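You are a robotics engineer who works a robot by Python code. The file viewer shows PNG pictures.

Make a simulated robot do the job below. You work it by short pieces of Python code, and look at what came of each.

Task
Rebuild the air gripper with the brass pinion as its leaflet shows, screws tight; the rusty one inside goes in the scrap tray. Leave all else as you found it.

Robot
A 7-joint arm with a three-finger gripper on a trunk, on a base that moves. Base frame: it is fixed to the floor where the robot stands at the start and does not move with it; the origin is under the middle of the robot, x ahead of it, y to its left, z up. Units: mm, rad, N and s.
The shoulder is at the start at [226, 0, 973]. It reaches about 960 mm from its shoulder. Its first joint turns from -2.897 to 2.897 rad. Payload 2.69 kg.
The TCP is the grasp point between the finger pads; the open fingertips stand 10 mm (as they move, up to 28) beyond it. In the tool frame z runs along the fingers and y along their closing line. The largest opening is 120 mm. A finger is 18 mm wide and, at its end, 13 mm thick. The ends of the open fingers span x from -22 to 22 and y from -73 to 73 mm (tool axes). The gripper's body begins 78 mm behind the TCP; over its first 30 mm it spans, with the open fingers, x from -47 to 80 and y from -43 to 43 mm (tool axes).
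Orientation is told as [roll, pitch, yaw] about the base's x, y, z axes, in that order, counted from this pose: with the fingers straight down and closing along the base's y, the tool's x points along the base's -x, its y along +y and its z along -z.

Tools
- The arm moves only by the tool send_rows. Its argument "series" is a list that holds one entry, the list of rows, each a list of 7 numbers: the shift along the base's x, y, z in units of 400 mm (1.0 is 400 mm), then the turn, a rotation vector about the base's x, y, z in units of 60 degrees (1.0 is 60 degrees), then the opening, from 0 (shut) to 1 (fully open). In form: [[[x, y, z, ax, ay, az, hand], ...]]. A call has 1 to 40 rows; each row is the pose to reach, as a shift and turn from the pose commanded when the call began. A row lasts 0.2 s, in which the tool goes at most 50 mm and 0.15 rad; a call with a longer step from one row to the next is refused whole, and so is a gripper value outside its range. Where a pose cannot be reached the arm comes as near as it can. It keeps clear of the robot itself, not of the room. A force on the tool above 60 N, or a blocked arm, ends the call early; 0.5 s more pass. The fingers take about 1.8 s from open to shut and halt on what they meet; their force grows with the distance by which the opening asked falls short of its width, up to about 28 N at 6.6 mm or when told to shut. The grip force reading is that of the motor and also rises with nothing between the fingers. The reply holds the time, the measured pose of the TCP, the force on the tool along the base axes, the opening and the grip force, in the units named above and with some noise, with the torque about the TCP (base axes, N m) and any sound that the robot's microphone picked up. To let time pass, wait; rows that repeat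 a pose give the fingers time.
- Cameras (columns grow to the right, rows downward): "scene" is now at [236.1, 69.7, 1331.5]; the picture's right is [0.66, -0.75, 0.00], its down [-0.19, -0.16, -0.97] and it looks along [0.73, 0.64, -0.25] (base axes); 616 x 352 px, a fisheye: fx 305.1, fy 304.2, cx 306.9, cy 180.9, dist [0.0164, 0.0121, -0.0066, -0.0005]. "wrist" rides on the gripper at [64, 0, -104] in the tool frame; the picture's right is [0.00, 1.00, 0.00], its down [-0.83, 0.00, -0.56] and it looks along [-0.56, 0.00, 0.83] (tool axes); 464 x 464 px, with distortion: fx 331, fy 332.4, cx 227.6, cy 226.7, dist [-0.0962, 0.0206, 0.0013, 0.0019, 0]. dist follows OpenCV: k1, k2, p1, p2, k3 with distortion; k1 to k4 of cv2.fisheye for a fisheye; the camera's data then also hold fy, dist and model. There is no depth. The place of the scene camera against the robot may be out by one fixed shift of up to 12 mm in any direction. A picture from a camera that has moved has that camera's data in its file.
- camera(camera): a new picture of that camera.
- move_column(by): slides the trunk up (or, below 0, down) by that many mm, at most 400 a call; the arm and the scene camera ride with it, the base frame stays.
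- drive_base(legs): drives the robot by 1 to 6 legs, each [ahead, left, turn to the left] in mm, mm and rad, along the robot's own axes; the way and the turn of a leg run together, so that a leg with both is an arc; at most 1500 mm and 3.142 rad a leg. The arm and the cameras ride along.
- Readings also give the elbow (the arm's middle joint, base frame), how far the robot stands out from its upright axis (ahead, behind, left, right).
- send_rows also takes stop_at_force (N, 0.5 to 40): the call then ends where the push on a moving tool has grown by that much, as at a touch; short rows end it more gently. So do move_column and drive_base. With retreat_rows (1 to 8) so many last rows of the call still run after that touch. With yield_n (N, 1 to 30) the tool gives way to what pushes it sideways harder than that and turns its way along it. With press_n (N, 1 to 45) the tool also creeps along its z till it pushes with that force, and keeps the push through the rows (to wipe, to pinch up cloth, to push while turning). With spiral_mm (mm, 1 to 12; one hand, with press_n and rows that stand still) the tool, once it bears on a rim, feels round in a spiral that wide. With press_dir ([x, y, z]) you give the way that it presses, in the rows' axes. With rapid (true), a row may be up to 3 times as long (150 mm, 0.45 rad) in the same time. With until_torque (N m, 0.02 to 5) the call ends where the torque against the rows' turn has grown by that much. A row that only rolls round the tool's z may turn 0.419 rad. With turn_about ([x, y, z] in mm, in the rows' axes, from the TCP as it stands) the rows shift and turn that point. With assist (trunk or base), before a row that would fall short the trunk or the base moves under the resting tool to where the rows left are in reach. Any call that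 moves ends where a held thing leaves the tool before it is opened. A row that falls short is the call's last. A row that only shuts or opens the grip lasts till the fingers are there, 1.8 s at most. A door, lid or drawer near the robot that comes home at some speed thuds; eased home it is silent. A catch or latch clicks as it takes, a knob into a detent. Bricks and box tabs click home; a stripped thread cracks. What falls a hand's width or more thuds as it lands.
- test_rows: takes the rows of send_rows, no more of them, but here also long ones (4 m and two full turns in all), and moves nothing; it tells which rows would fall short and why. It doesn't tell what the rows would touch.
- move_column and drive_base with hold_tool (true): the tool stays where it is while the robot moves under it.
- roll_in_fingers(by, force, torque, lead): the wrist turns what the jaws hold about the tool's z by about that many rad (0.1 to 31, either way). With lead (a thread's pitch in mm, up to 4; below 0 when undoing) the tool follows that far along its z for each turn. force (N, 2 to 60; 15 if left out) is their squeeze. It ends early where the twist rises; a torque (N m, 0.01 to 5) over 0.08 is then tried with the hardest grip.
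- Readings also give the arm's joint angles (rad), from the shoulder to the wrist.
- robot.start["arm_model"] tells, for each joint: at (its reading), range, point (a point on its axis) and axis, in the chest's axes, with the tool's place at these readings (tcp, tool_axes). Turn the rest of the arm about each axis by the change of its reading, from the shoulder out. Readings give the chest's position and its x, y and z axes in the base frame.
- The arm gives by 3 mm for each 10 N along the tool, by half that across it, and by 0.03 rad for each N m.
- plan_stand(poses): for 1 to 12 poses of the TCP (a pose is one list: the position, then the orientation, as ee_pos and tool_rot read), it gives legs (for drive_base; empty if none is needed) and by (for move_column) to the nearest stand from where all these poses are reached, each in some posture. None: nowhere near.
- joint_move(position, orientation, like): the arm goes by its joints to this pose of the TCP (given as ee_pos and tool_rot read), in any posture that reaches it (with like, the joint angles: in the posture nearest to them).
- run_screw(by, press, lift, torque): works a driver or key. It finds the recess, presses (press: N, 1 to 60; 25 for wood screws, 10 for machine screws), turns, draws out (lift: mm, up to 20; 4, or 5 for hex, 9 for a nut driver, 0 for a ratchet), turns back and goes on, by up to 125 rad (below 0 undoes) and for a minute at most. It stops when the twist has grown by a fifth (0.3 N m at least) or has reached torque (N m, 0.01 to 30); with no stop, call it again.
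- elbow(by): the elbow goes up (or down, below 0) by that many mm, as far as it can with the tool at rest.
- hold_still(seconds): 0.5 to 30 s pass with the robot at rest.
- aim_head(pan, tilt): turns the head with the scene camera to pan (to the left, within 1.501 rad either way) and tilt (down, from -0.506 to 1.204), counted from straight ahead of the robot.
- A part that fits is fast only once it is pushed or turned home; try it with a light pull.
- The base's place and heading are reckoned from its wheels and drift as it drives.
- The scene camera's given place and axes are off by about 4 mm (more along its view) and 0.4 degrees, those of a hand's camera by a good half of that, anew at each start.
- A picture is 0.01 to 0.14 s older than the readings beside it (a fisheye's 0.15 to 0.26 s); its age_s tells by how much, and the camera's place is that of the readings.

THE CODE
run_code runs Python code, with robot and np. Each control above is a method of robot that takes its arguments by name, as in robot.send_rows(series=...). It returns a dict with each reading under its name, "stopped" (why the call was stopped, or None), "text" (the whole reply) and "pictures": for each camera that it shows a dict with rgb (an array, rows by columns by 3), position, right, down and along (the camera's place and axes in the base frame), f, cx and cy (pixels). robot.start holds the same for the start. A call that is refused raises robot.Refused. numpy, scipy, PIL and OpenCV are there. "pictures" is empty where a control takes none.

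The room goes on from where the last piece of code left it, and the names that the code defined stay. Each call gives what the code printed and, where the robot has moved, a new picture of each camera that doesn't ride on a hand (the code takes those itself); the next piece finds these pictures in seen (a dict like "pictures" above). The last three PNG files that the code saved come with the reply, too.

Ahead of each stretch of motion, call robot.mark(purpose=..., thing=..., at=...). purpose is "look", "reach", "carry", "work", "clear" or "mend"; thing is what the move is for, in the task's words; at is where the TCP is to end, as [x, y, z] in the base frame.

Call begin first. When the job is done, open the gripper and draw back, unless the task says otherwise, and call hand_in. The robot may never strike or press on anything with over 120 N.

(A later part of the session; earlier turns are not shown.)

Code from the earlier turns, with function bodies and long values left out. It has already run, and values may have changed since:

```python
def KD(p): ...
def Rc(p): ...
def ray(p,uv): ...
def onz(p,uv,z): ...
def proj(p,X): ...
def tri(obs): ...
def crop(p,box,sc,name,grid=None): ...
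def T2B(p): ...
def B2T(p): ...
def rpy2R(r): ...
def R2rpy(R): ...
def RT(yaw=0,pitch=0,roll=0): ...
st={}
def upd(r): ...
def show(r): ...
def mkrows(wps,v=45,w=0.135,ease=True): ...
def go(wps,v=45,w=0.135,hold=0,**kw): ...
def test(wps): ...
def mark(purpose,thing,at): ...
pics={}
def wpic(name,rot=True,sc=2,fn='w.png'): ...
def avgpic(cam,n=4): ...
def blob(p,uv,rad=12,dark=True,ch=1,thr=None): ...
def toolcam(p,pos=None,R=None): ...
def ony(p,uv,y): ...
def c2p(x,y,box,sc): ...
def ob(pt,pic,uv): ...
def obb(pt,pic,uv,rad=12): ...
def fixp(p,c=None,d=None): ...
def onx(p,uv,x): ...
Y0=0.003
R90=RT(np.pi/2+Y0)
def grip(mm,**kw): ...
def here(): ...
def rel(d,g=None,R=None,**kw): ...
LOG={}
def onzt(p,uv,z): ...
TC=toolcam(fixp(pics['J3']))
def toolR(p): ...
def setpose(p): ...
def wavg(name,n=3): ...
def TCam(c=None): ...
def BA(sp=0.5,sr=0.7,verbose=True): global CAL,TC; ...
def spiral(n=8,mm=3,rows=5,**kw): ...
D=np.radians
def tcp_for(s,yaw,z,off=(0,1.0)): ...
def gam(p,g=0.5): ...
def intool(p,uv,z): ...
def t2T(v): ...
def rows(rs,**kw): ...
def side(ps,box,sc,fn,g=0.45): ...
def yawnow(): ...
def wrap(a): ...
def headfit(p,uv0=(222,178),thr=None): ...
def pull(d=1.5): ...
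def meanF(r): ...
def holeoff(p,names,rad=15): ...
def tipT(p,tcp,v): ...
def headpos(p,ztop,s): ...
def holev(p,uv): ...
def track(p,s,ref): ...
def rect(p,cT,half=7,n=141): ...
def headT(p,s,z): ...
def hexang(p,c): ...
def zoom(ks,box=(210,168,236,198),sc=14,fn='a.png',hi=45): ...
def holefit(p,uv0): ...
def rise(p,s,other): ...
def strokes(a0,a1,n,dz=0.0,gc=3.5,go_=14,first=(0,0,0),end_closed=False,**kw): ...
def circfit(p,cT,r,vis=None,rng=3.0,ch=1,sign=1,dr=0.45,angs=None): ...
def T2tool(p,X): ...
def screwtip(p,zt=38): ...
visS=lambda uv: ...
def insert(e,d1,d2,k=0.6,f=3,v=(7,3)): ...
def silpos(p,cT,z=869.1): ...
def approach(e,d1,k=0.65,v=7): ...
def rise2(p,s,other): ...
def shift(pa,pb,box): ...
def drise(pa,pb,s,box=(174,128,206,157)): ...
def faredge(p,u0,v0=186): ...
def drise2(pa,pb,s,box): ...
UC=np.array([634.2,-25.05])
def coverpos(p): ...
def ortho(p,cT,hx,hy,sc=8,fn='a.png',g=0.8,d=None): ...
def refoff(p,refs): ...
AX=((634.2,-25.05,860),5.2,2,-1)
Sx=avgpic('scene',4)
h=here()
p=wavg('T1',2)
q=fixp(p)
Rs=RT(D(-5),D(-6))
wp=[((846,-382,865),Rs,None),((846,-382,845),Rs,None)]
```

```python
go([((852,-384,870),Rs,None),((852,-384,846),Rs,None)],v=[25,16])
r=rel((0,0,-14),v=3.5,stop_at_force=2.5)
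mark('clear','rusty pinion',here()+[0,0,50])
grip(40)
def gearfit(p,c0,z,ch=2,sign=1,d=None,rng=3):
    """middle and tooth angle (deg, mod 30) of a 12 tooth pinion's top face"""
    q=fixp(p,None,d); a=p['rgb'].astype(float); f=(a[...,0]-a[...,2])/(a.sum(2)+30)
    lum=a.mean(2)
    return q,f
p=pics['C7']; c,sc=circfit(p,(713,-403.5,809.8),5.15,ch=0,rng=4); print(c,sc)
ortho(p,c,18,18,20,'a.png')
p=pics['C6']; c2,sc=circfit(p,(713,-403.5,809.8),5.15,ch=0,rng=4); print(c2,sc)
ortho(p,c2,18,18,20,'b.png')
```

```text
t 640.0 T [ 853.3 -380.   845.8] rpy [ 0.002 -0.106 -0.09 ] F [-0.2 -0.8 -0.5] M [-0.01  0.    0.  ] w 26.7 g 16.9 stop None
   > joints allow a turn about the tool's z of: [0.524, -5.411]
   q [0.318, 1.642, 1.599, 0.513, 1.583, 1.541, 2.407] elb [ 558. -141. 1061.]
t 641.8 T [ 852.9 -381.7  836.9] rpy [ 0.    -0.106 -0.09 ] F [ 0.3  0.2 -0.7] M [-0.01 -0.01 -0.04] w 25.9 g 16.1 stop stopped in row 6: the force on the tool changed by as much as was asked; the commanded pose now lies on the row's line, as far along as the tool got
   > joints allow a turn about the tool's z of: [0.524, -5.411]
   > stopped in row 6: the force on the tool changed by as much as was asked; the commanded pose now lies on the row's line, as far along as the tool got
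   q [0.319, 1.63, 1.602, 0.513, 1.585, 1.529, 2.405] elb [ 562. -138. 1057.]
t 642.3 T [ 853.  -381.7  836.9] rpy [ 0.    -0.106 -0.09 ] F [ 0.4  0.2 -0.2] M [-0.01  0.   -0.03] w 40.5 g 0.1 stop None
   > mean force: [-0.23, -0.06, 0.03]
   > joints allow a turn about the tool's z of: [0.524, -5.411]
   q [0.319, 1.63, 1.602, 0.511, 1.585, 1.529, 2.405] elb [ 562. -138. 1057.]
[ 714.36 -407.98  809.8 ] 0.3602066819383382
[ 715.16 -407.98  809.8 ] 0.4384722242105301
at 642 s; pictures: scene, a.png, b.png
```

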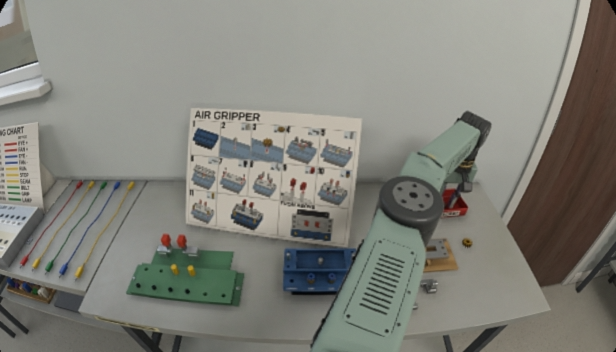

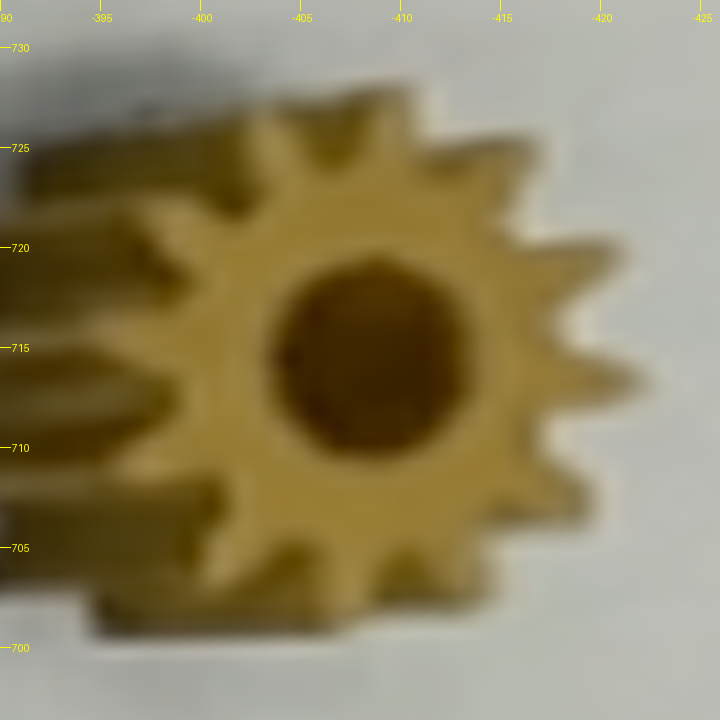

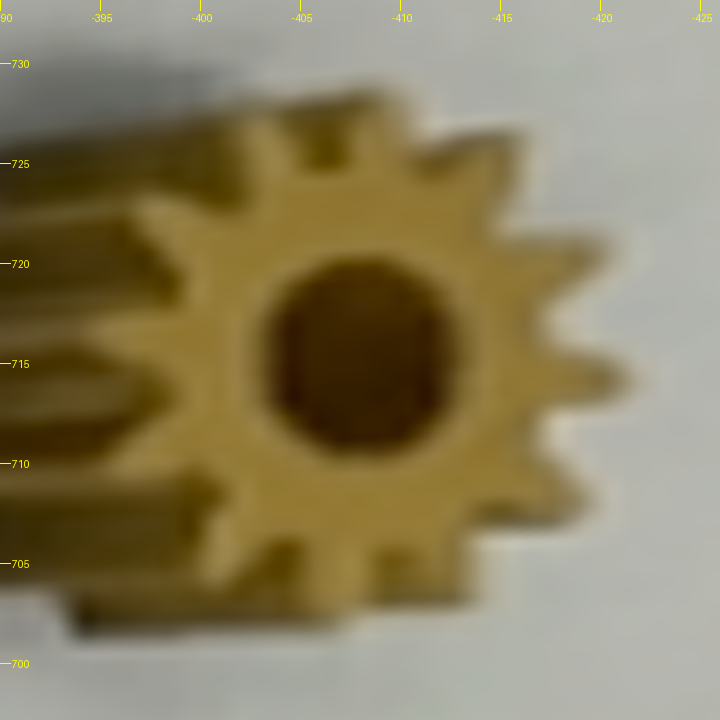

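```python
Rp=RT(D(-4.8))
mark('reach','brass pinion',(714.7,-408,832))
h=here()
go([(h+[-3,0,45],None,None)],v=25)
p=wavg('T2',2); crop(p,(100,60,360,300),3,'b.png',20)
go([((770,-398,890),RT(D(-5),D(-2)),38),((714.7,-408.5,866),Rp,38)],v=[40,30])
p=wavg('B1',3); c,sc=circfit(p,(714.7,-408,809.8),5.15,ch=0,rng=4); print(c,sc,T2tool(p,c))
ortho(p,c,18,18,20,'a.png')
```

```text
t 643.6 T [ 849.8 -381.4  882.7] rpy [ 0.    -0.104 -0.09 ] F [-0.4 -0.5  0.3] M [-0.01  0.03 -0.02] w 40.5 g 0.1 stop None
   > joints allow a turn about the tool's z of: [0.524, -5.411]
   q [0.332, 1.691, 1.588, 0.487, 1.569, 1.59, 2.421] elb [ 553. -144. 1078.]
t 645.6 T [ 712.8 -409.6  865.5] rpy [-0.001 -0.002 -0.088] F [ 0.6  0.1 -0.1] M [-0.01  0.03 -0.01] w 38.2 g 0.0 stop None
   > joints allow a turn about the tool's z of: [1.047, -4.887]
   q [0.127, 1.677, 1.548, 1.161, 1.485, 1.634, 1.943] elb [ 576.  -75. 1073.]
[ 714.78 -408.56  809.8 ] 0.49763073085132475 [-1.25 -0.37 56.05]
at 646 s; pictures: scene, b.png, a.png
```

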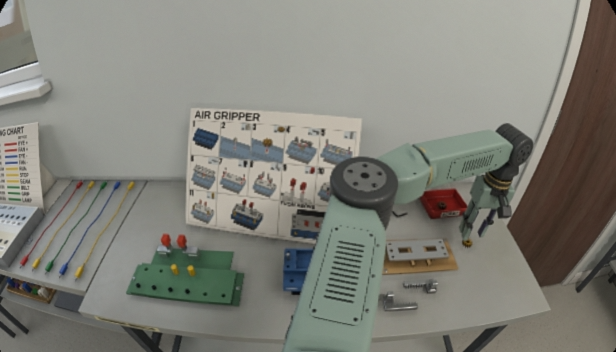

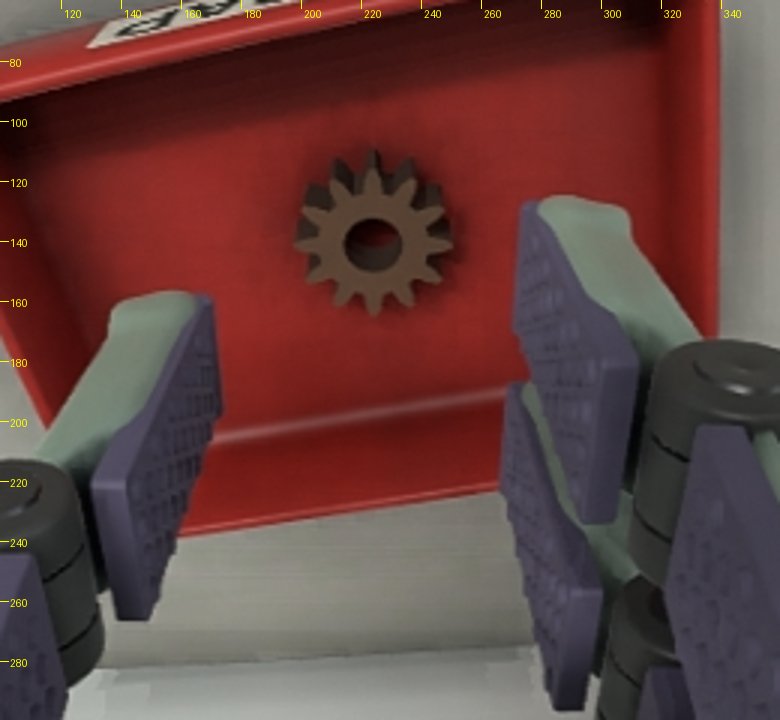

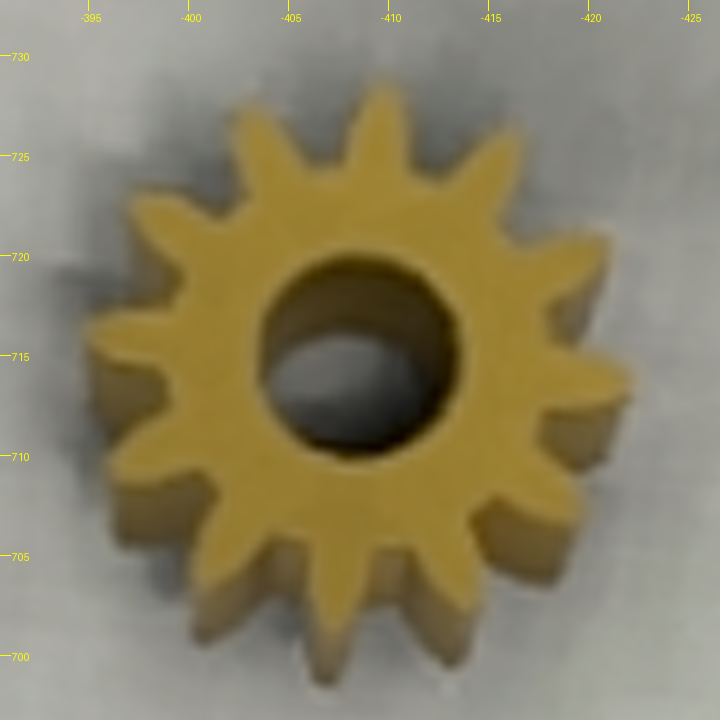

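```python
a=T2tool(p,c)
r=approach((a[0],a[1]-0.6),here()[2]-832.3,k=0.6,v=14)
p=wavg('B2',2); c,sc=circfit(p,(714.7,-408,809.8),5.15,ch=0,rng=4); a=T2tool(p,c); print(c,a)
d=t2T((a[0]*0.5 if abs(a[0])>0.7 else 0,0,0))
show(rows([(d[0],d[1],0,0,32)]*2+[(d[0],d[1],0,0,21)]*3)); LOG['brass_grasp']=(here(),st['R'].copy())
p=wavg('B3',2); side([pics['P6'],p],(160,110,290,250),5,'a.png',0.8)
```

```text
t 647.0 T [ 715.1 -408.3  832. ] rpy [-0.001  0.    -0.088] F [-0.6  0.1  1. ] M [-0.02  0.02  0.03] w 38.2 g 0.1 stop None
   > joints allow a turn about the tool's z of: [1.047, -4.887]
   q [0.127, 1.634, 1.578, 1.164, 1.511, 1.59, 1.944] elb [ 580.  -75. 1057.]
[ 714.94 -408.    809.8 ] [ 0.5   0.04 22.23]
t 648.8 T [ 715.2 -408.5  832.1] rpy [-0.001  0.    -0.088] F [-0.8 -0.2 -0.5] M [0.03 0.01 0.  ] w 26.0 g 16.0 stop None
   > mean force: [-0.13, -0.07, -0.06]
   > joints allow a turn about the tool's z of: [1.047, -4.887]
   q [0.127, 1.634, 1.578, 1.162, 1.511, 1.59, 1.944] elb [ 580.  -75. 1057.]
at 649 s; pictures: scene, a.png
```

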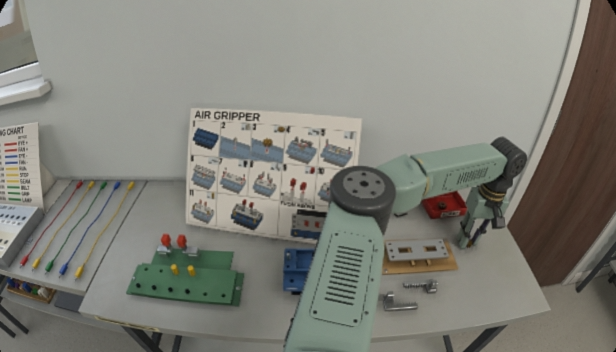

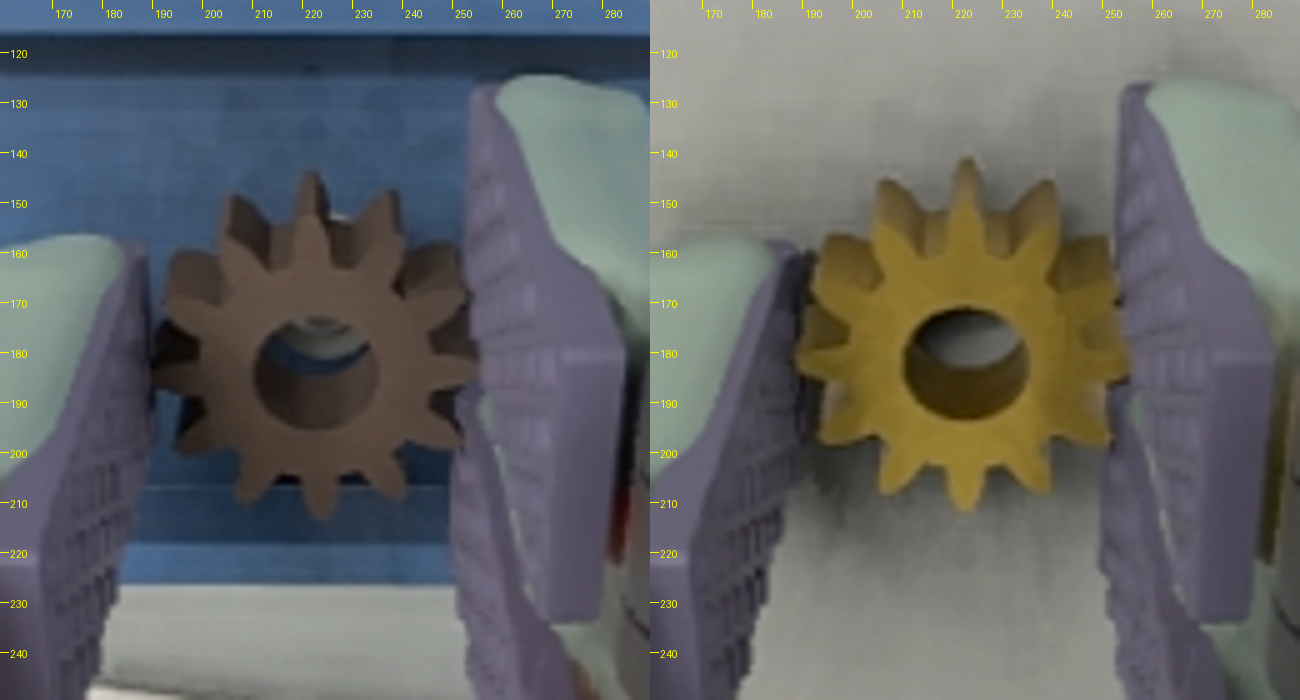

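```python
c,sc=circfit(p,(714.7,-408,809.8),5.15,ch=0,rng=4); BORE=T2tool(p,c); print(BORE)
mark('carry','brass pinion',(634.2,-25,882))
h=here(); R00=RT(Y0)
tg=tcp_for(UC,Y0,905,off=BORE[:2])
go([(h+[0,0,22],None,None),((680,-330,895),RT(D(-3)),None),((640,-130,930),R00,None),(tg+[0,-12,22],R00,None),(tg,R00,None)],v=[18,40,48,40,12])
p=wavg('B4',3); crop(gam(p,0.8),(40,60,400,280),3.6,'a.png',20)
HB={k:((v[0],v[1],860.7),3.1,2,1) for k,v in dict(BL=(653.2,40.95),FL=(615.2,40.95),BR=(653.2,-91.05),FR=(615.2,-91.05)).items()}
for k in ['P2','P5']:
    print(k); refoff(pics[k],[AX,HB['BR'],HB['FR'],HB['FL']])
o=refoff(p,[HB['BR'],HB['FR'],HB['FL']]); print(T2tool(p,np.array(AX[0])-o))
```

```text
[ 0.62  0.65 22.28]
t 652.7 T [634.6 -26.6 905.1] rpy [ 0.003 -0.002  0.004] F [ 0.5 -0.2  0. ] M [0.   0.01 0.  ] w 26.0 g 16.7 stop None
   > joints allow a turn about the tool's z of: [1.047, -5.061]
   q [-0.981, 1.707, 1.358, 2.094, 1.349, 1.688, 2.004] elb [ 451.  282. 1092.]
P2
ref (634.2, -25.05, 860) [ 1.6  -0.24  0.  ] 0.5
ref (653.2, -91.05, 860.7) [ 1.44 -0.64  0.  ] 0.5
ref (615.2, -91.05, 860.7) [ 0.96 -0.64  0.  ] 0.5
ref (615.2, 40.95, 860.7) [1.28 0.4  0.  ] 0.5
P5
ref (634.2, -25.05, 860) [ 0.64 -0.56  0.  ] 0.5
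ref (653.2, -91.05, 860.7) [ 0.48 -0.8   0.  ] 0.5
ref (615.2, -91.05, 860.7) [ 0.16 -0.72  0.  ] 0.5
ref (615.2, 40.95, 860.7) [ 0.48 -0.16  0.  ] 0.5
ref (653.2, -91.05, 860.7) [-0.48 -0.16  0.  ] 0.5
ref (615.2, -91.05, 860.7) [-0.88 -0.16  0.  ] 0.5
ref (615.2, 40.95, 860.7) [-0.64  0.88  0.  ] 0.5
[ 0.3   0.76 45.  ]
at 653 s; pictures: scene, a.png
```

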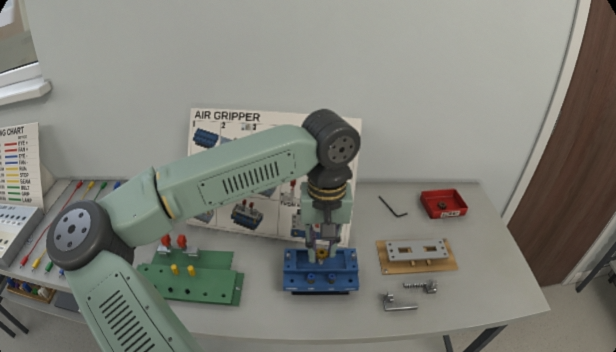

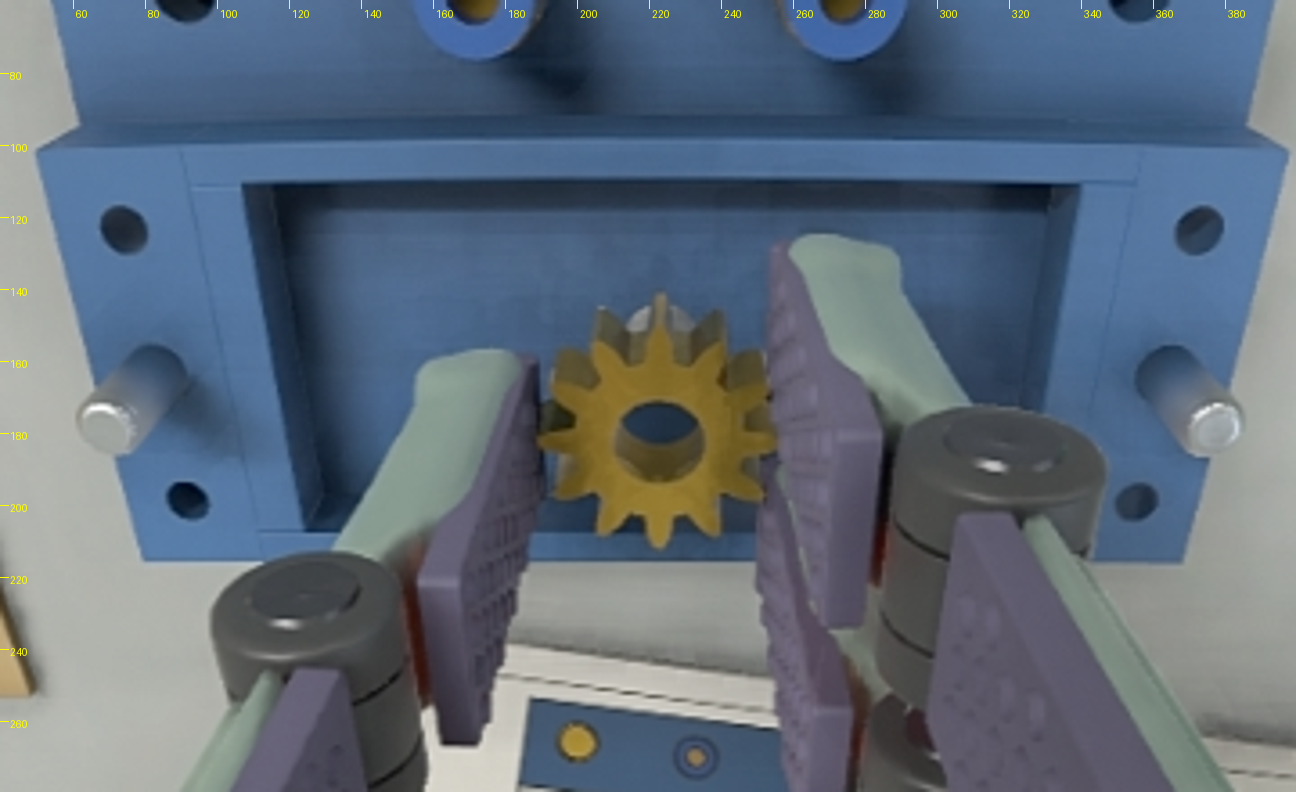

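```python
r=insert((0,0),9,16,f=3,v=(5,2.5))
p=wavg('B5',2); crop(gam(p,0.8),(160,110,290,250),6,'a.png',20); o=refoff(p,[HB['BR'],HB['FR'],HB['FL']]); print(T2tool(p,np.array(AX[0])-o))
```

```text
t 655.4 T [634.9 -26.4 881.2] rpy [ 0.003 -0.002  0.006] F [ 0.2 -0.9  0.2] M [ 0.   -0.03  0.01] w 26.0 g 16.4 stop stopped in row 11: the force on the tool changed by as much as was asked; the commanded pose now lies on the row's line, as far along as the tool got
   > joints allow a turn about the tool's z of: [0.873, -5.061]
   > stopped in row 11: the force on the tool changed by as much as was asked; the commanded pose now lies on the row's line, as far along as the tool got
   q [-0.981, 1.679, 1.407, 2.11, 1.398, 1.658, 2.0] elb [ 454.  284. 1080.]
ref (653.2, -91.05, 860.7) [ 1.04 -1.44  0.  ] 0.5
ref (615.2, -91.05, 860.7) [ 0.4 -1.2  0. ] 0.5
ref (615.2, 40.95, 860.7) [0.96 0.4  0.  ] 0.5
[ 0.98  1.53 20.83]
at 655 s; pictures: scene, a.png
```

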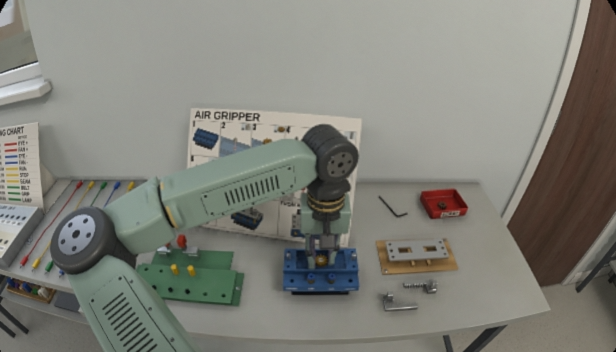

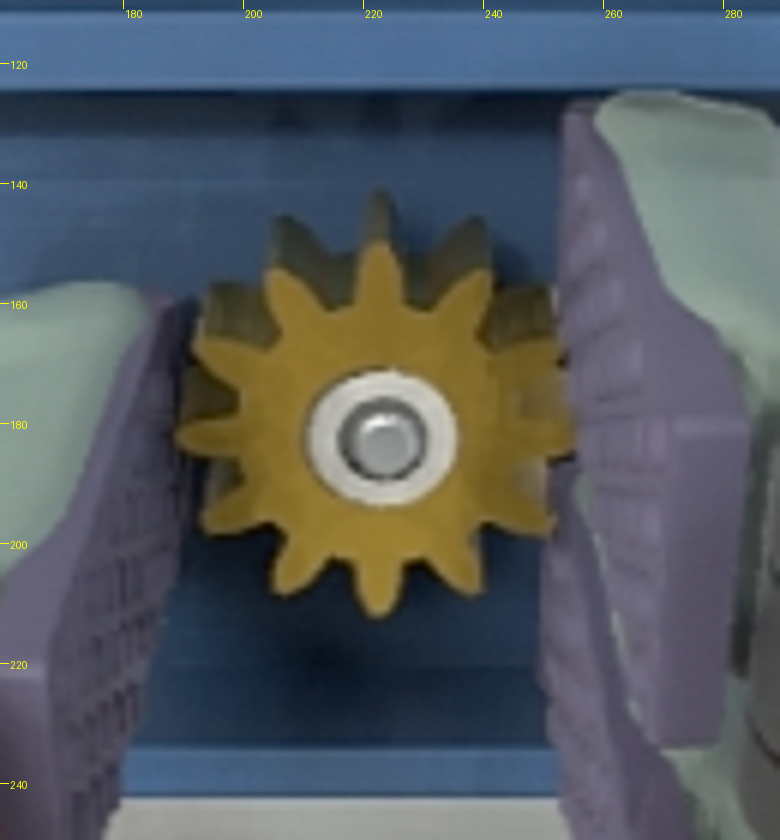

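```python
mark('clear','brass pinion',here()+[0,0,35])
grip(35)
h=here()
go([(h+[0,0,14],None,None),(h+[0,0,36],None,None)],v=[7,20])
p=wavg('B6',3); o=refoff(p,[AX]); ortho(p,(634.2,-25,860),18,18,20,'a.png')
g,Rg=LOG['rackR_park']
mark('reach','right rack',g)
go([((625,-80,940),RT(D(25)),28),((590,-235,905),RT(D(80)),22),(g+[0,0,24],R90,22)],v=[35,45,25])
p=wavg('R10',2); ortho(p,(585,-268,831.5),15,15,20,'b.png')
```

```text
t 656.2 T [634.9 -26.4 881.2] rpy [ 0.003 -0.002  0.006] F [ 0.3  0.1 -0.3] M [-0.    0.03  0.01] w 35.1 g 0.0 stop None
   > mean force: [-0.11, 0.32, 0.25]
   > joints allow a turn about the tool's z of: [0.873, -5.061]
   q [-0.981, 1.679, 1.407, 2.11, 1.398, 1.658, 2.0] elb [ 454.  284. 1080.]
t 657.7 T [635.6 -25.7 917.2] rpy [ 0.003 -0.002  0.004] F [-0.5  0.2  0.3] M [ 0.01 -0.03  0.01] w 35.1 g 0.0 stop None
   > joints allow a turn about the tool's z of: [1.047, -5.061]
   q [-0.976, 1.723, 1.335, 2.08, 1.326, 1.702, 2.007] elb [ 453.  277. 1100.]
ref (634.2, -25.05, 860) [0.4  0.08 0.  ] 0.5
t 661.3 T [ 584.3 -264.   873.3] rpy [ 0.003 -0.002  1.574] F [ 1.  -0.1  1. ] M [ 0.01 -0.01  0.01] w 22.0 g 0.1 stop None
   > joints allow a turn about the tool's z of: [2.967, -2.967]
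   q [-0.363, 1.887, 1.587, 1.984, 1.285, 1.436, -0.024] elb [ 560.   93. 1148.]
at 661 s; pictures: scene, a.png, b.png
```

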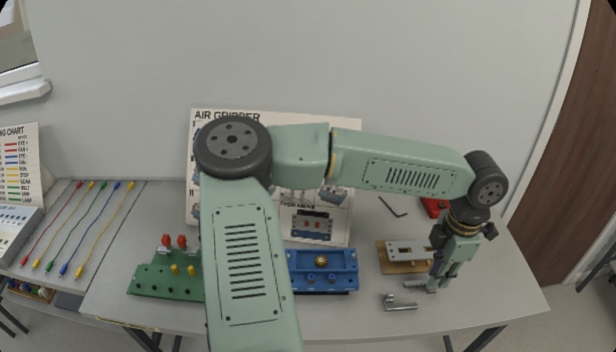

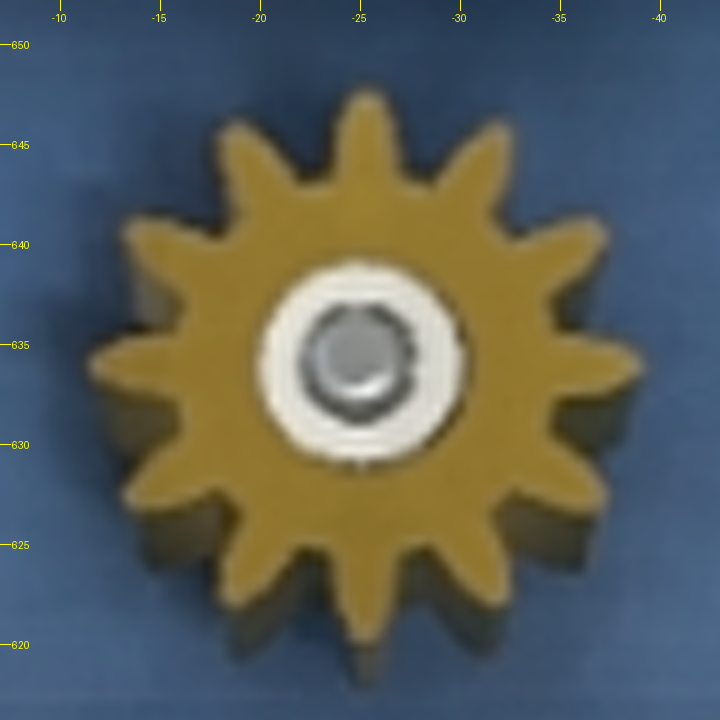

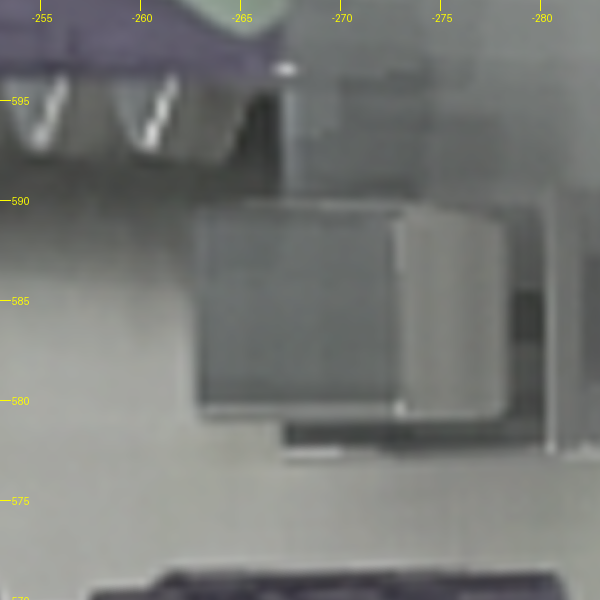

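```python
a=T2tool(p,(584.5,-268,831.5)); a0=onzt(TC,(219.7,177.3),17); print(a,a0)
r=approach((a[0]-a0[0],a[1]),here()[2]-848.3,k=0.6,v=10)
show(rows([(0,0,0,0,0)]*2))
p=wavg('R11',3); side([pics['R9'],p],(155,115,255,275),6,'a.png',0.8)
print(shift(pics['R9'],p,(208,152,232,188)))
```

```text
[ 4.58 -1.12 41.14] [ 5.49 -0.27 17.  ]
t 662.8 T [ 584.  -262.9  846.3] rpy [0.003 0.    1.573] F [-0.6  0.7  0.4] M [-0.02 -0.02  0.01] w 22.0 g 0.0 stop None
   > joints allow a turn about the tool's z of: [2.967, -2.967]
   q [-0.356, 1.857, 1.634, 1.998, 1.332, 1.401, -0.035] elb [ 564.   93. 1133.]
t 663.7 T [ 584.1 -262.5  846.8] rpy [ 0.002 -0.001  1.581] F [-0.4 -0.9 -0.4] M [ 0.01 -0.01 -0.01] w 11.2 g 27.3 stop None
   > mean force: [-0.07, -0.15, 0.15]
   > joints allow a turn about the tool's z of: [2.967, -2.967]
   q [-0.358, 1.859, 1.632, 1.998, 1.33, 1.401, -0.042] elb [ 563.   96. 1133.]
[13.94 -0.94]
at 664 s; pictures: scene, a.png
```

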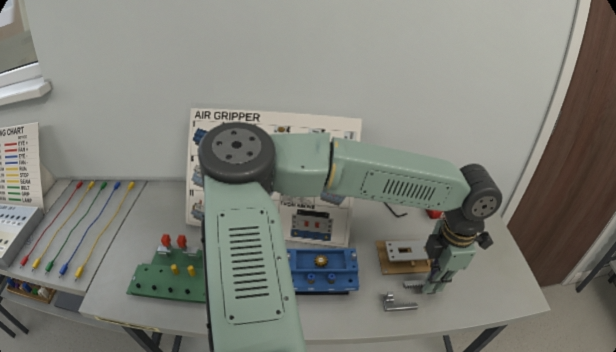

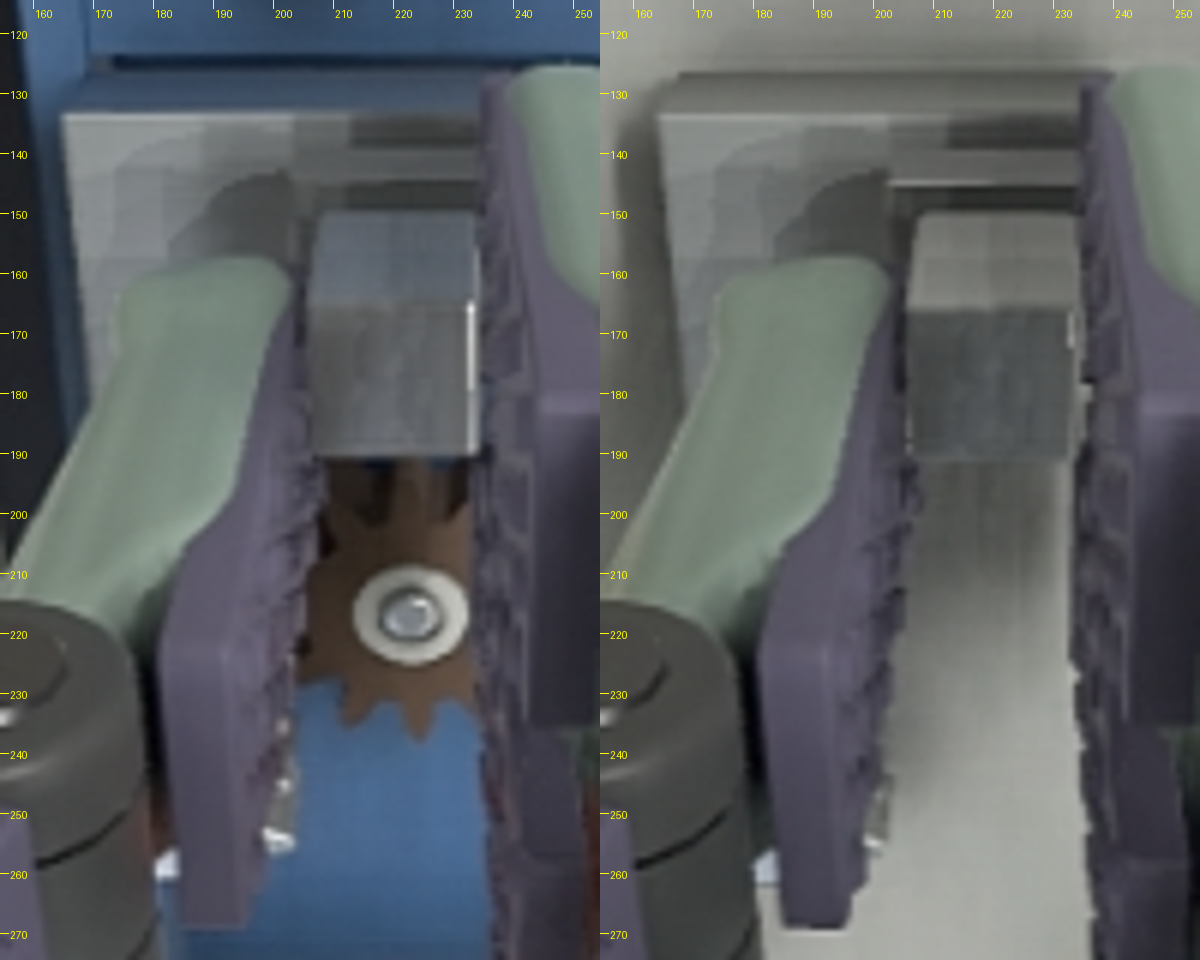

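```python
def holemid(p,keys,verbose=False):
    cs=[circfit(p,HB[k][0],HB[k][1],ch=2)[0] for k in keys]
    t=[T2tool(p,c) for c in cs]; dv=t[0]-t[1]
    return np.mean(t,0),np.arctan2(dv[0],-dv[1])
M8,a8=holemid(pics['R8'],['BR','FR']); print(M8,a8, holemid(pics['R9'],['BR','FR']))
mark('carry','right rack',(634.3,-58,898))
h=here(); Rr=RT(1.573,-0.001,0.001)
go([(h+[0,0,22],None,None),((600,-190,915),Rr,None),((630,-80,945),Rr,None),((634.2,-58,935),Rr,None),((634.2,-58,917),Rr,None)],v=[18,42,42,20,12])
p=wavg('R12',3); M,a=holemid(p,['BR','FR']); print(M,a,M-M8); crop(gam(p,0.8),(140,60,310,330),4,'a.png',20)
```

```text
[31.81 -0.01 38.11] -0.006628036523532519 (array([32.15,  0.53, 49.61]), np.float64(0.004973637265076799))
t 666.9 T [635.2 -57.9 917. ] rpy [0.002 0.001 1.572] F [ 0.   0.  -1.1] M [-0.01  0.01  0.  ] w 11.2 g 27.9 stop None
   > joints allow a turn about the tool's z of: [2.618, -3.491]
   q [-0.922, 1.836, 1.398, 2.065, 1.255, 1.59, 0.407] elb [ 462.  263. 1134.]
[33.46  0.81 56.82] 0.001232635787080002 [ 1.65  0.82 18.7 ]
at 667 s; pictures: scene, a.png
```

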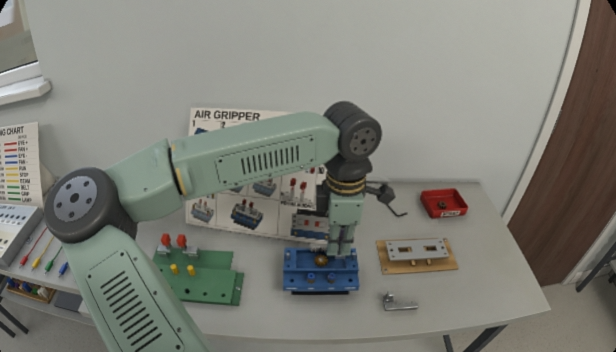

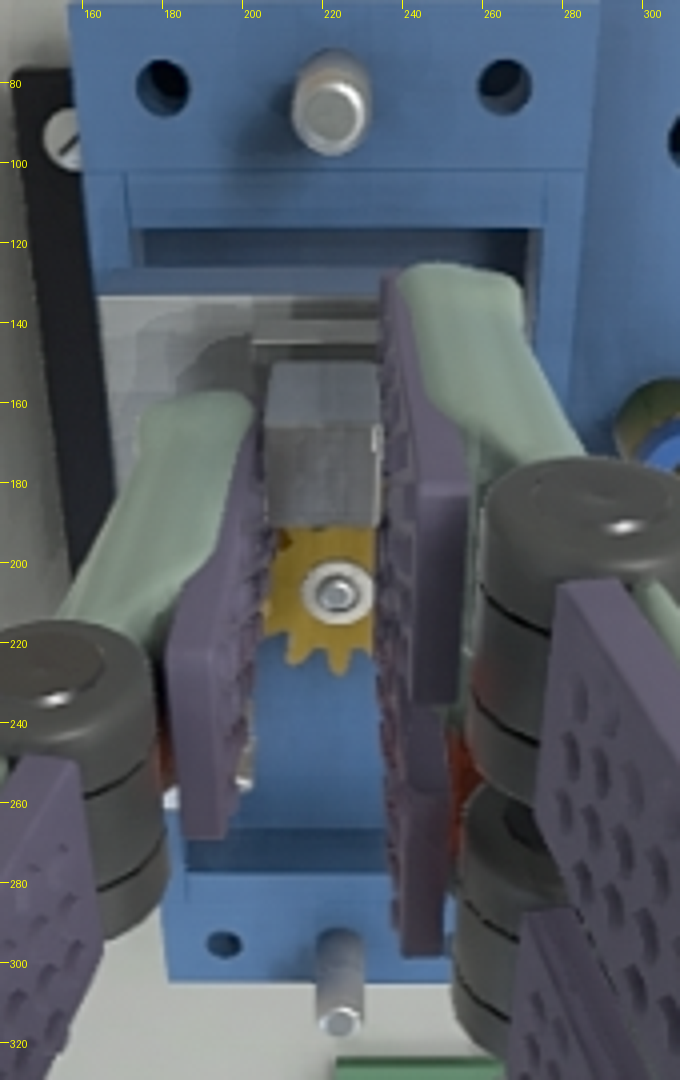

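```python
e=M-M8-[0.3,-0.1,0]
approach(e,5.5,k=0.55,v=3)
p=wavg('R13',3); M,a=holemid(p,['BR','FR']); print(M,a,M-M8)
```

```text
t 668.0 T [636.6 -58.2 913. ] rpy [0.002 0.001 1.572] F [-0.2 -0.6 -0.9] M [-0.    0.03 -0.04] w 11.2 g 27.5 stop None
   > joints allow a turn about the tool's z of: [2.618, -3.491]
   q [-0.918, 1.831, 1.408, 2.07, 1.265, 1.583, 0.403] elb [ 461.  263. 1133.]
[32.6   0.98 52.06] -0.0036226552287785744 [ 0.79  0.99 13.95]
at 668 s; pictures: scene
```

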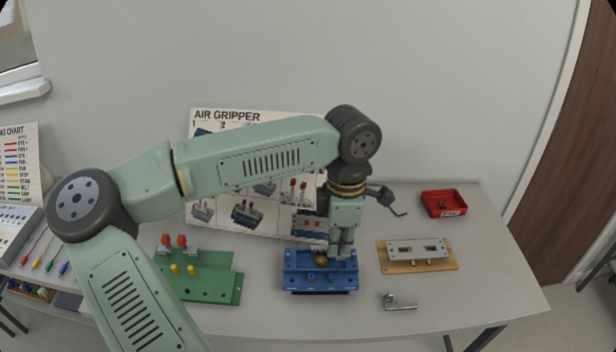

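```python
approach((0.4,0.9),1.5,k=0.8,v=2)
p=wavg('R14',3); M,a=holemid(p,['BR','FR']); print(M,a,M-M8)
```

```text
t 668.4 T [635.  -57.6 911.7] rpy [0.    0.001 1.572] F [-0.  -0.1 -0.9] M [-0.01  0.    0.  ] w 11.2 g 28.1 stop None
   > joints allow a turn about the tool's z of: [2.618, -3.491]
   q [-0.92, 1.829, 1.412, 2.073, 1.269, 1.58, 0.4] elb [ 461.  263. 1133.]
[32.43  0.31 50.66] -0.0034571871895652533 [ 0.62  0.32 12.55]
at 668 s; pictures: scene
```

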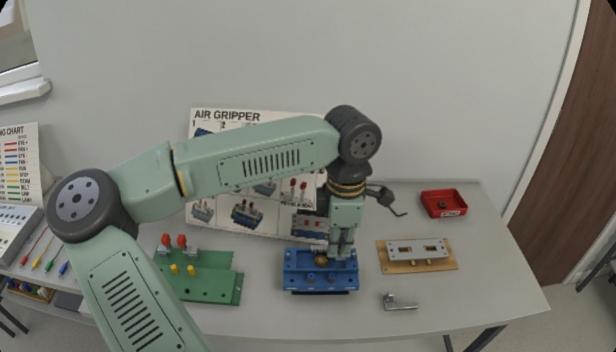

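```python
r=insert((0.2,0.35),1.5,14.5,k=1.0,f=3,v=(1.5,2.5))
p=wavg('R15',3); M,a=holemid(p,['BR','FR']); print(M,a,M-M8); side([pics['R8'],p],(140,70,310,330),4,'a.png',0.8)
```

```text
t 670.2 T [632.5 -59.1 906.2] rpy [0.002 0.001 1.572] F [ 0.4 -0.2 -1.5] M [-0.03  0.03 -0.01] w 11.2 g 27.6 stop stopped in row 6: the force on the tool changed by as much as was asked; the commanded pose now lies on the row's line, as far along as the tool got
   > joints allow a turn about the tool's z of: [2.618, -3.491]
   > stopped in row 6: the force on the tool changed by as much as was asked; the commanded pose now lies on the row's line, as far along as the tool got
   q [-0.918, 1.824, 1.421, 2.08, 1.276, 1.573, 0.396] elb [ 464.  261. 1130.]
[31.7  -0.51 46.11] 0.0006344892593047634 [-0.11 -0.5   8.  ]
at 670 s; pictures: scene, a.png
```

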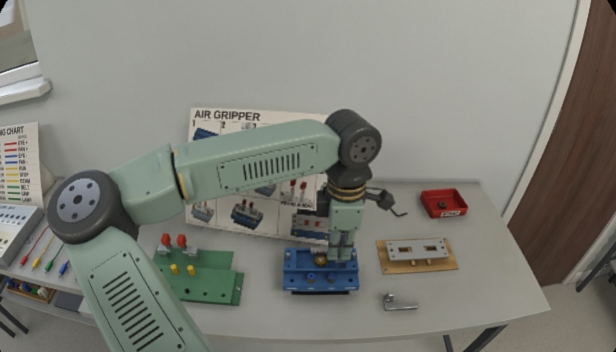

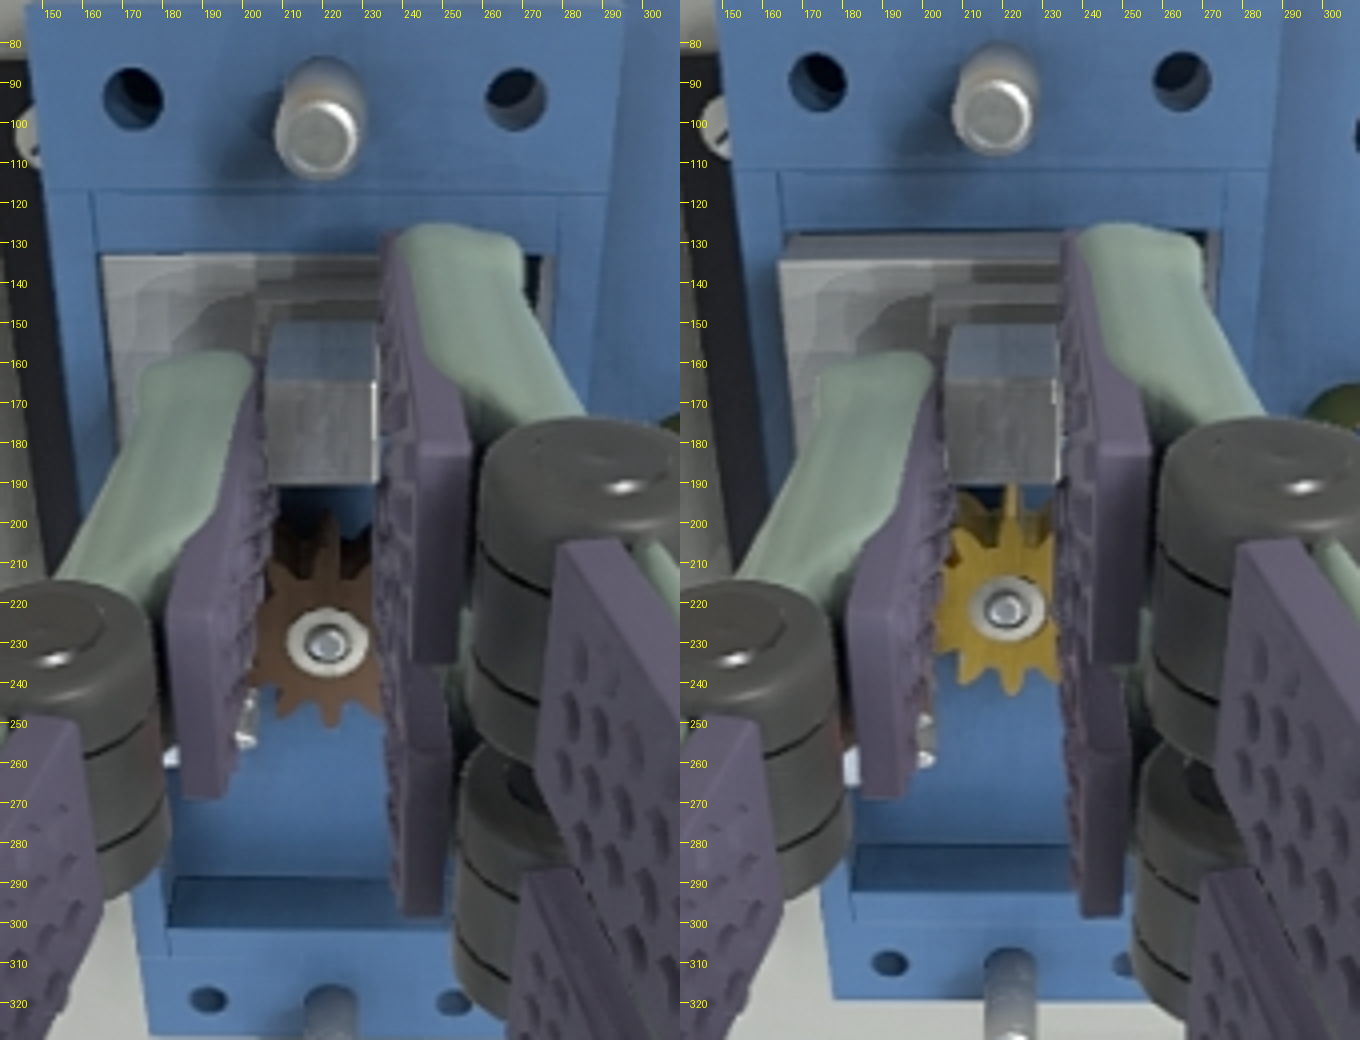

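```python
mark('mend','right rack',(634.3,-58,898))
approach((-0.25,-0.55),-0.5,k=1.0,v=1)
p=wavg('R16',3); M,a=holemid(p,['BR','FR']); print(M,a,M-M8); side([pics['R15'],p],(170,190,250,280),8,'a.png',0.8)
```

```text
t 670.5 T [632.8 -59.1 907.2] rpy [0.002 0.001 1.57 ] F [ 0.4  0.3 -2. ] M [-0.03  0.02 -0.01] w 11.2 g 27.7 stop None
   > joints allow a turn about the tool's z of: [2.618, -3.491]
   q [-0.918, 1.826, 1.419, 2.079, 1.276, 1.574, 0.396] elb [ 464.  261. 1130.]
[31.74 -0.56 46.86] -0.00471287711796936 [-0.08 -0.55  8.75]
at 671 s; pictures: scene, a.png
```

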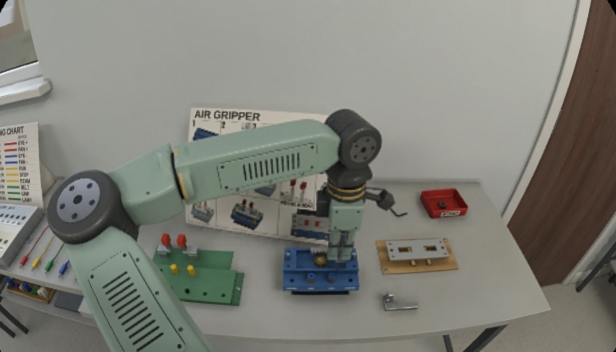

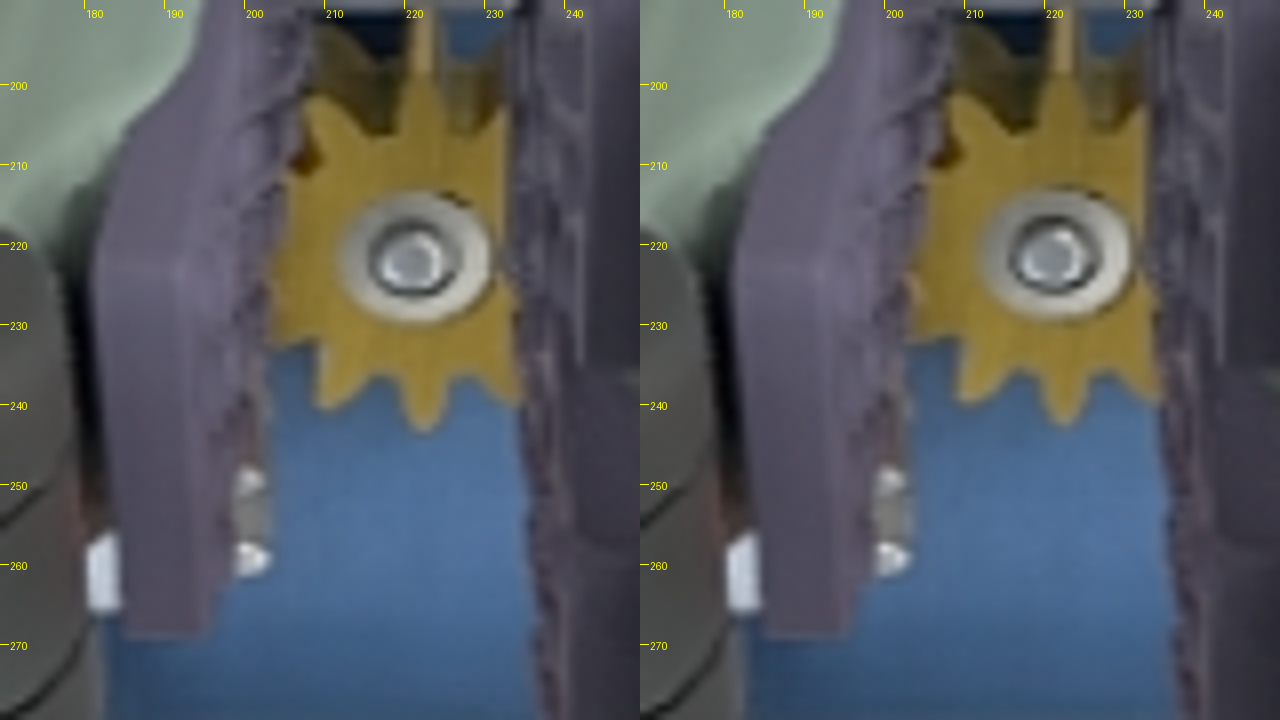

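```python
d=t2T((-0.2,-0.55,0)); show(rows([(d[0],d[1],0,0,0)]*3))
p=wavg('R17',3); M,a=holemid(p,['BR','FR']); print(M,a,M-M8); side([pics['R16'],p],(150,110,260,280),6,'a.png',0.8)
```

```text
t 671.2 T [635.3 -58.1 906.7] rpy [0.002 0.001 1.57 ] F [-1.2  0.1 -2.3] M [ 0.02  0.04 -0.02] w 11.2 g 27.8 stop None
   > mean force: [0.2, 0.46, -1.08]
   > joints allow a turn about the tool's z of: [2.618, -3.491]
   q [-0.916, 1.826, 1.419, 2.075, 1.274, 1.576, 0.4] elb [ 465.  256. 1128.]
[32.23  0.27 45.92] -0.005175467545415431 [0.42 0.28 7.8 ]
at 671 s; pictures: scene, a.png
```

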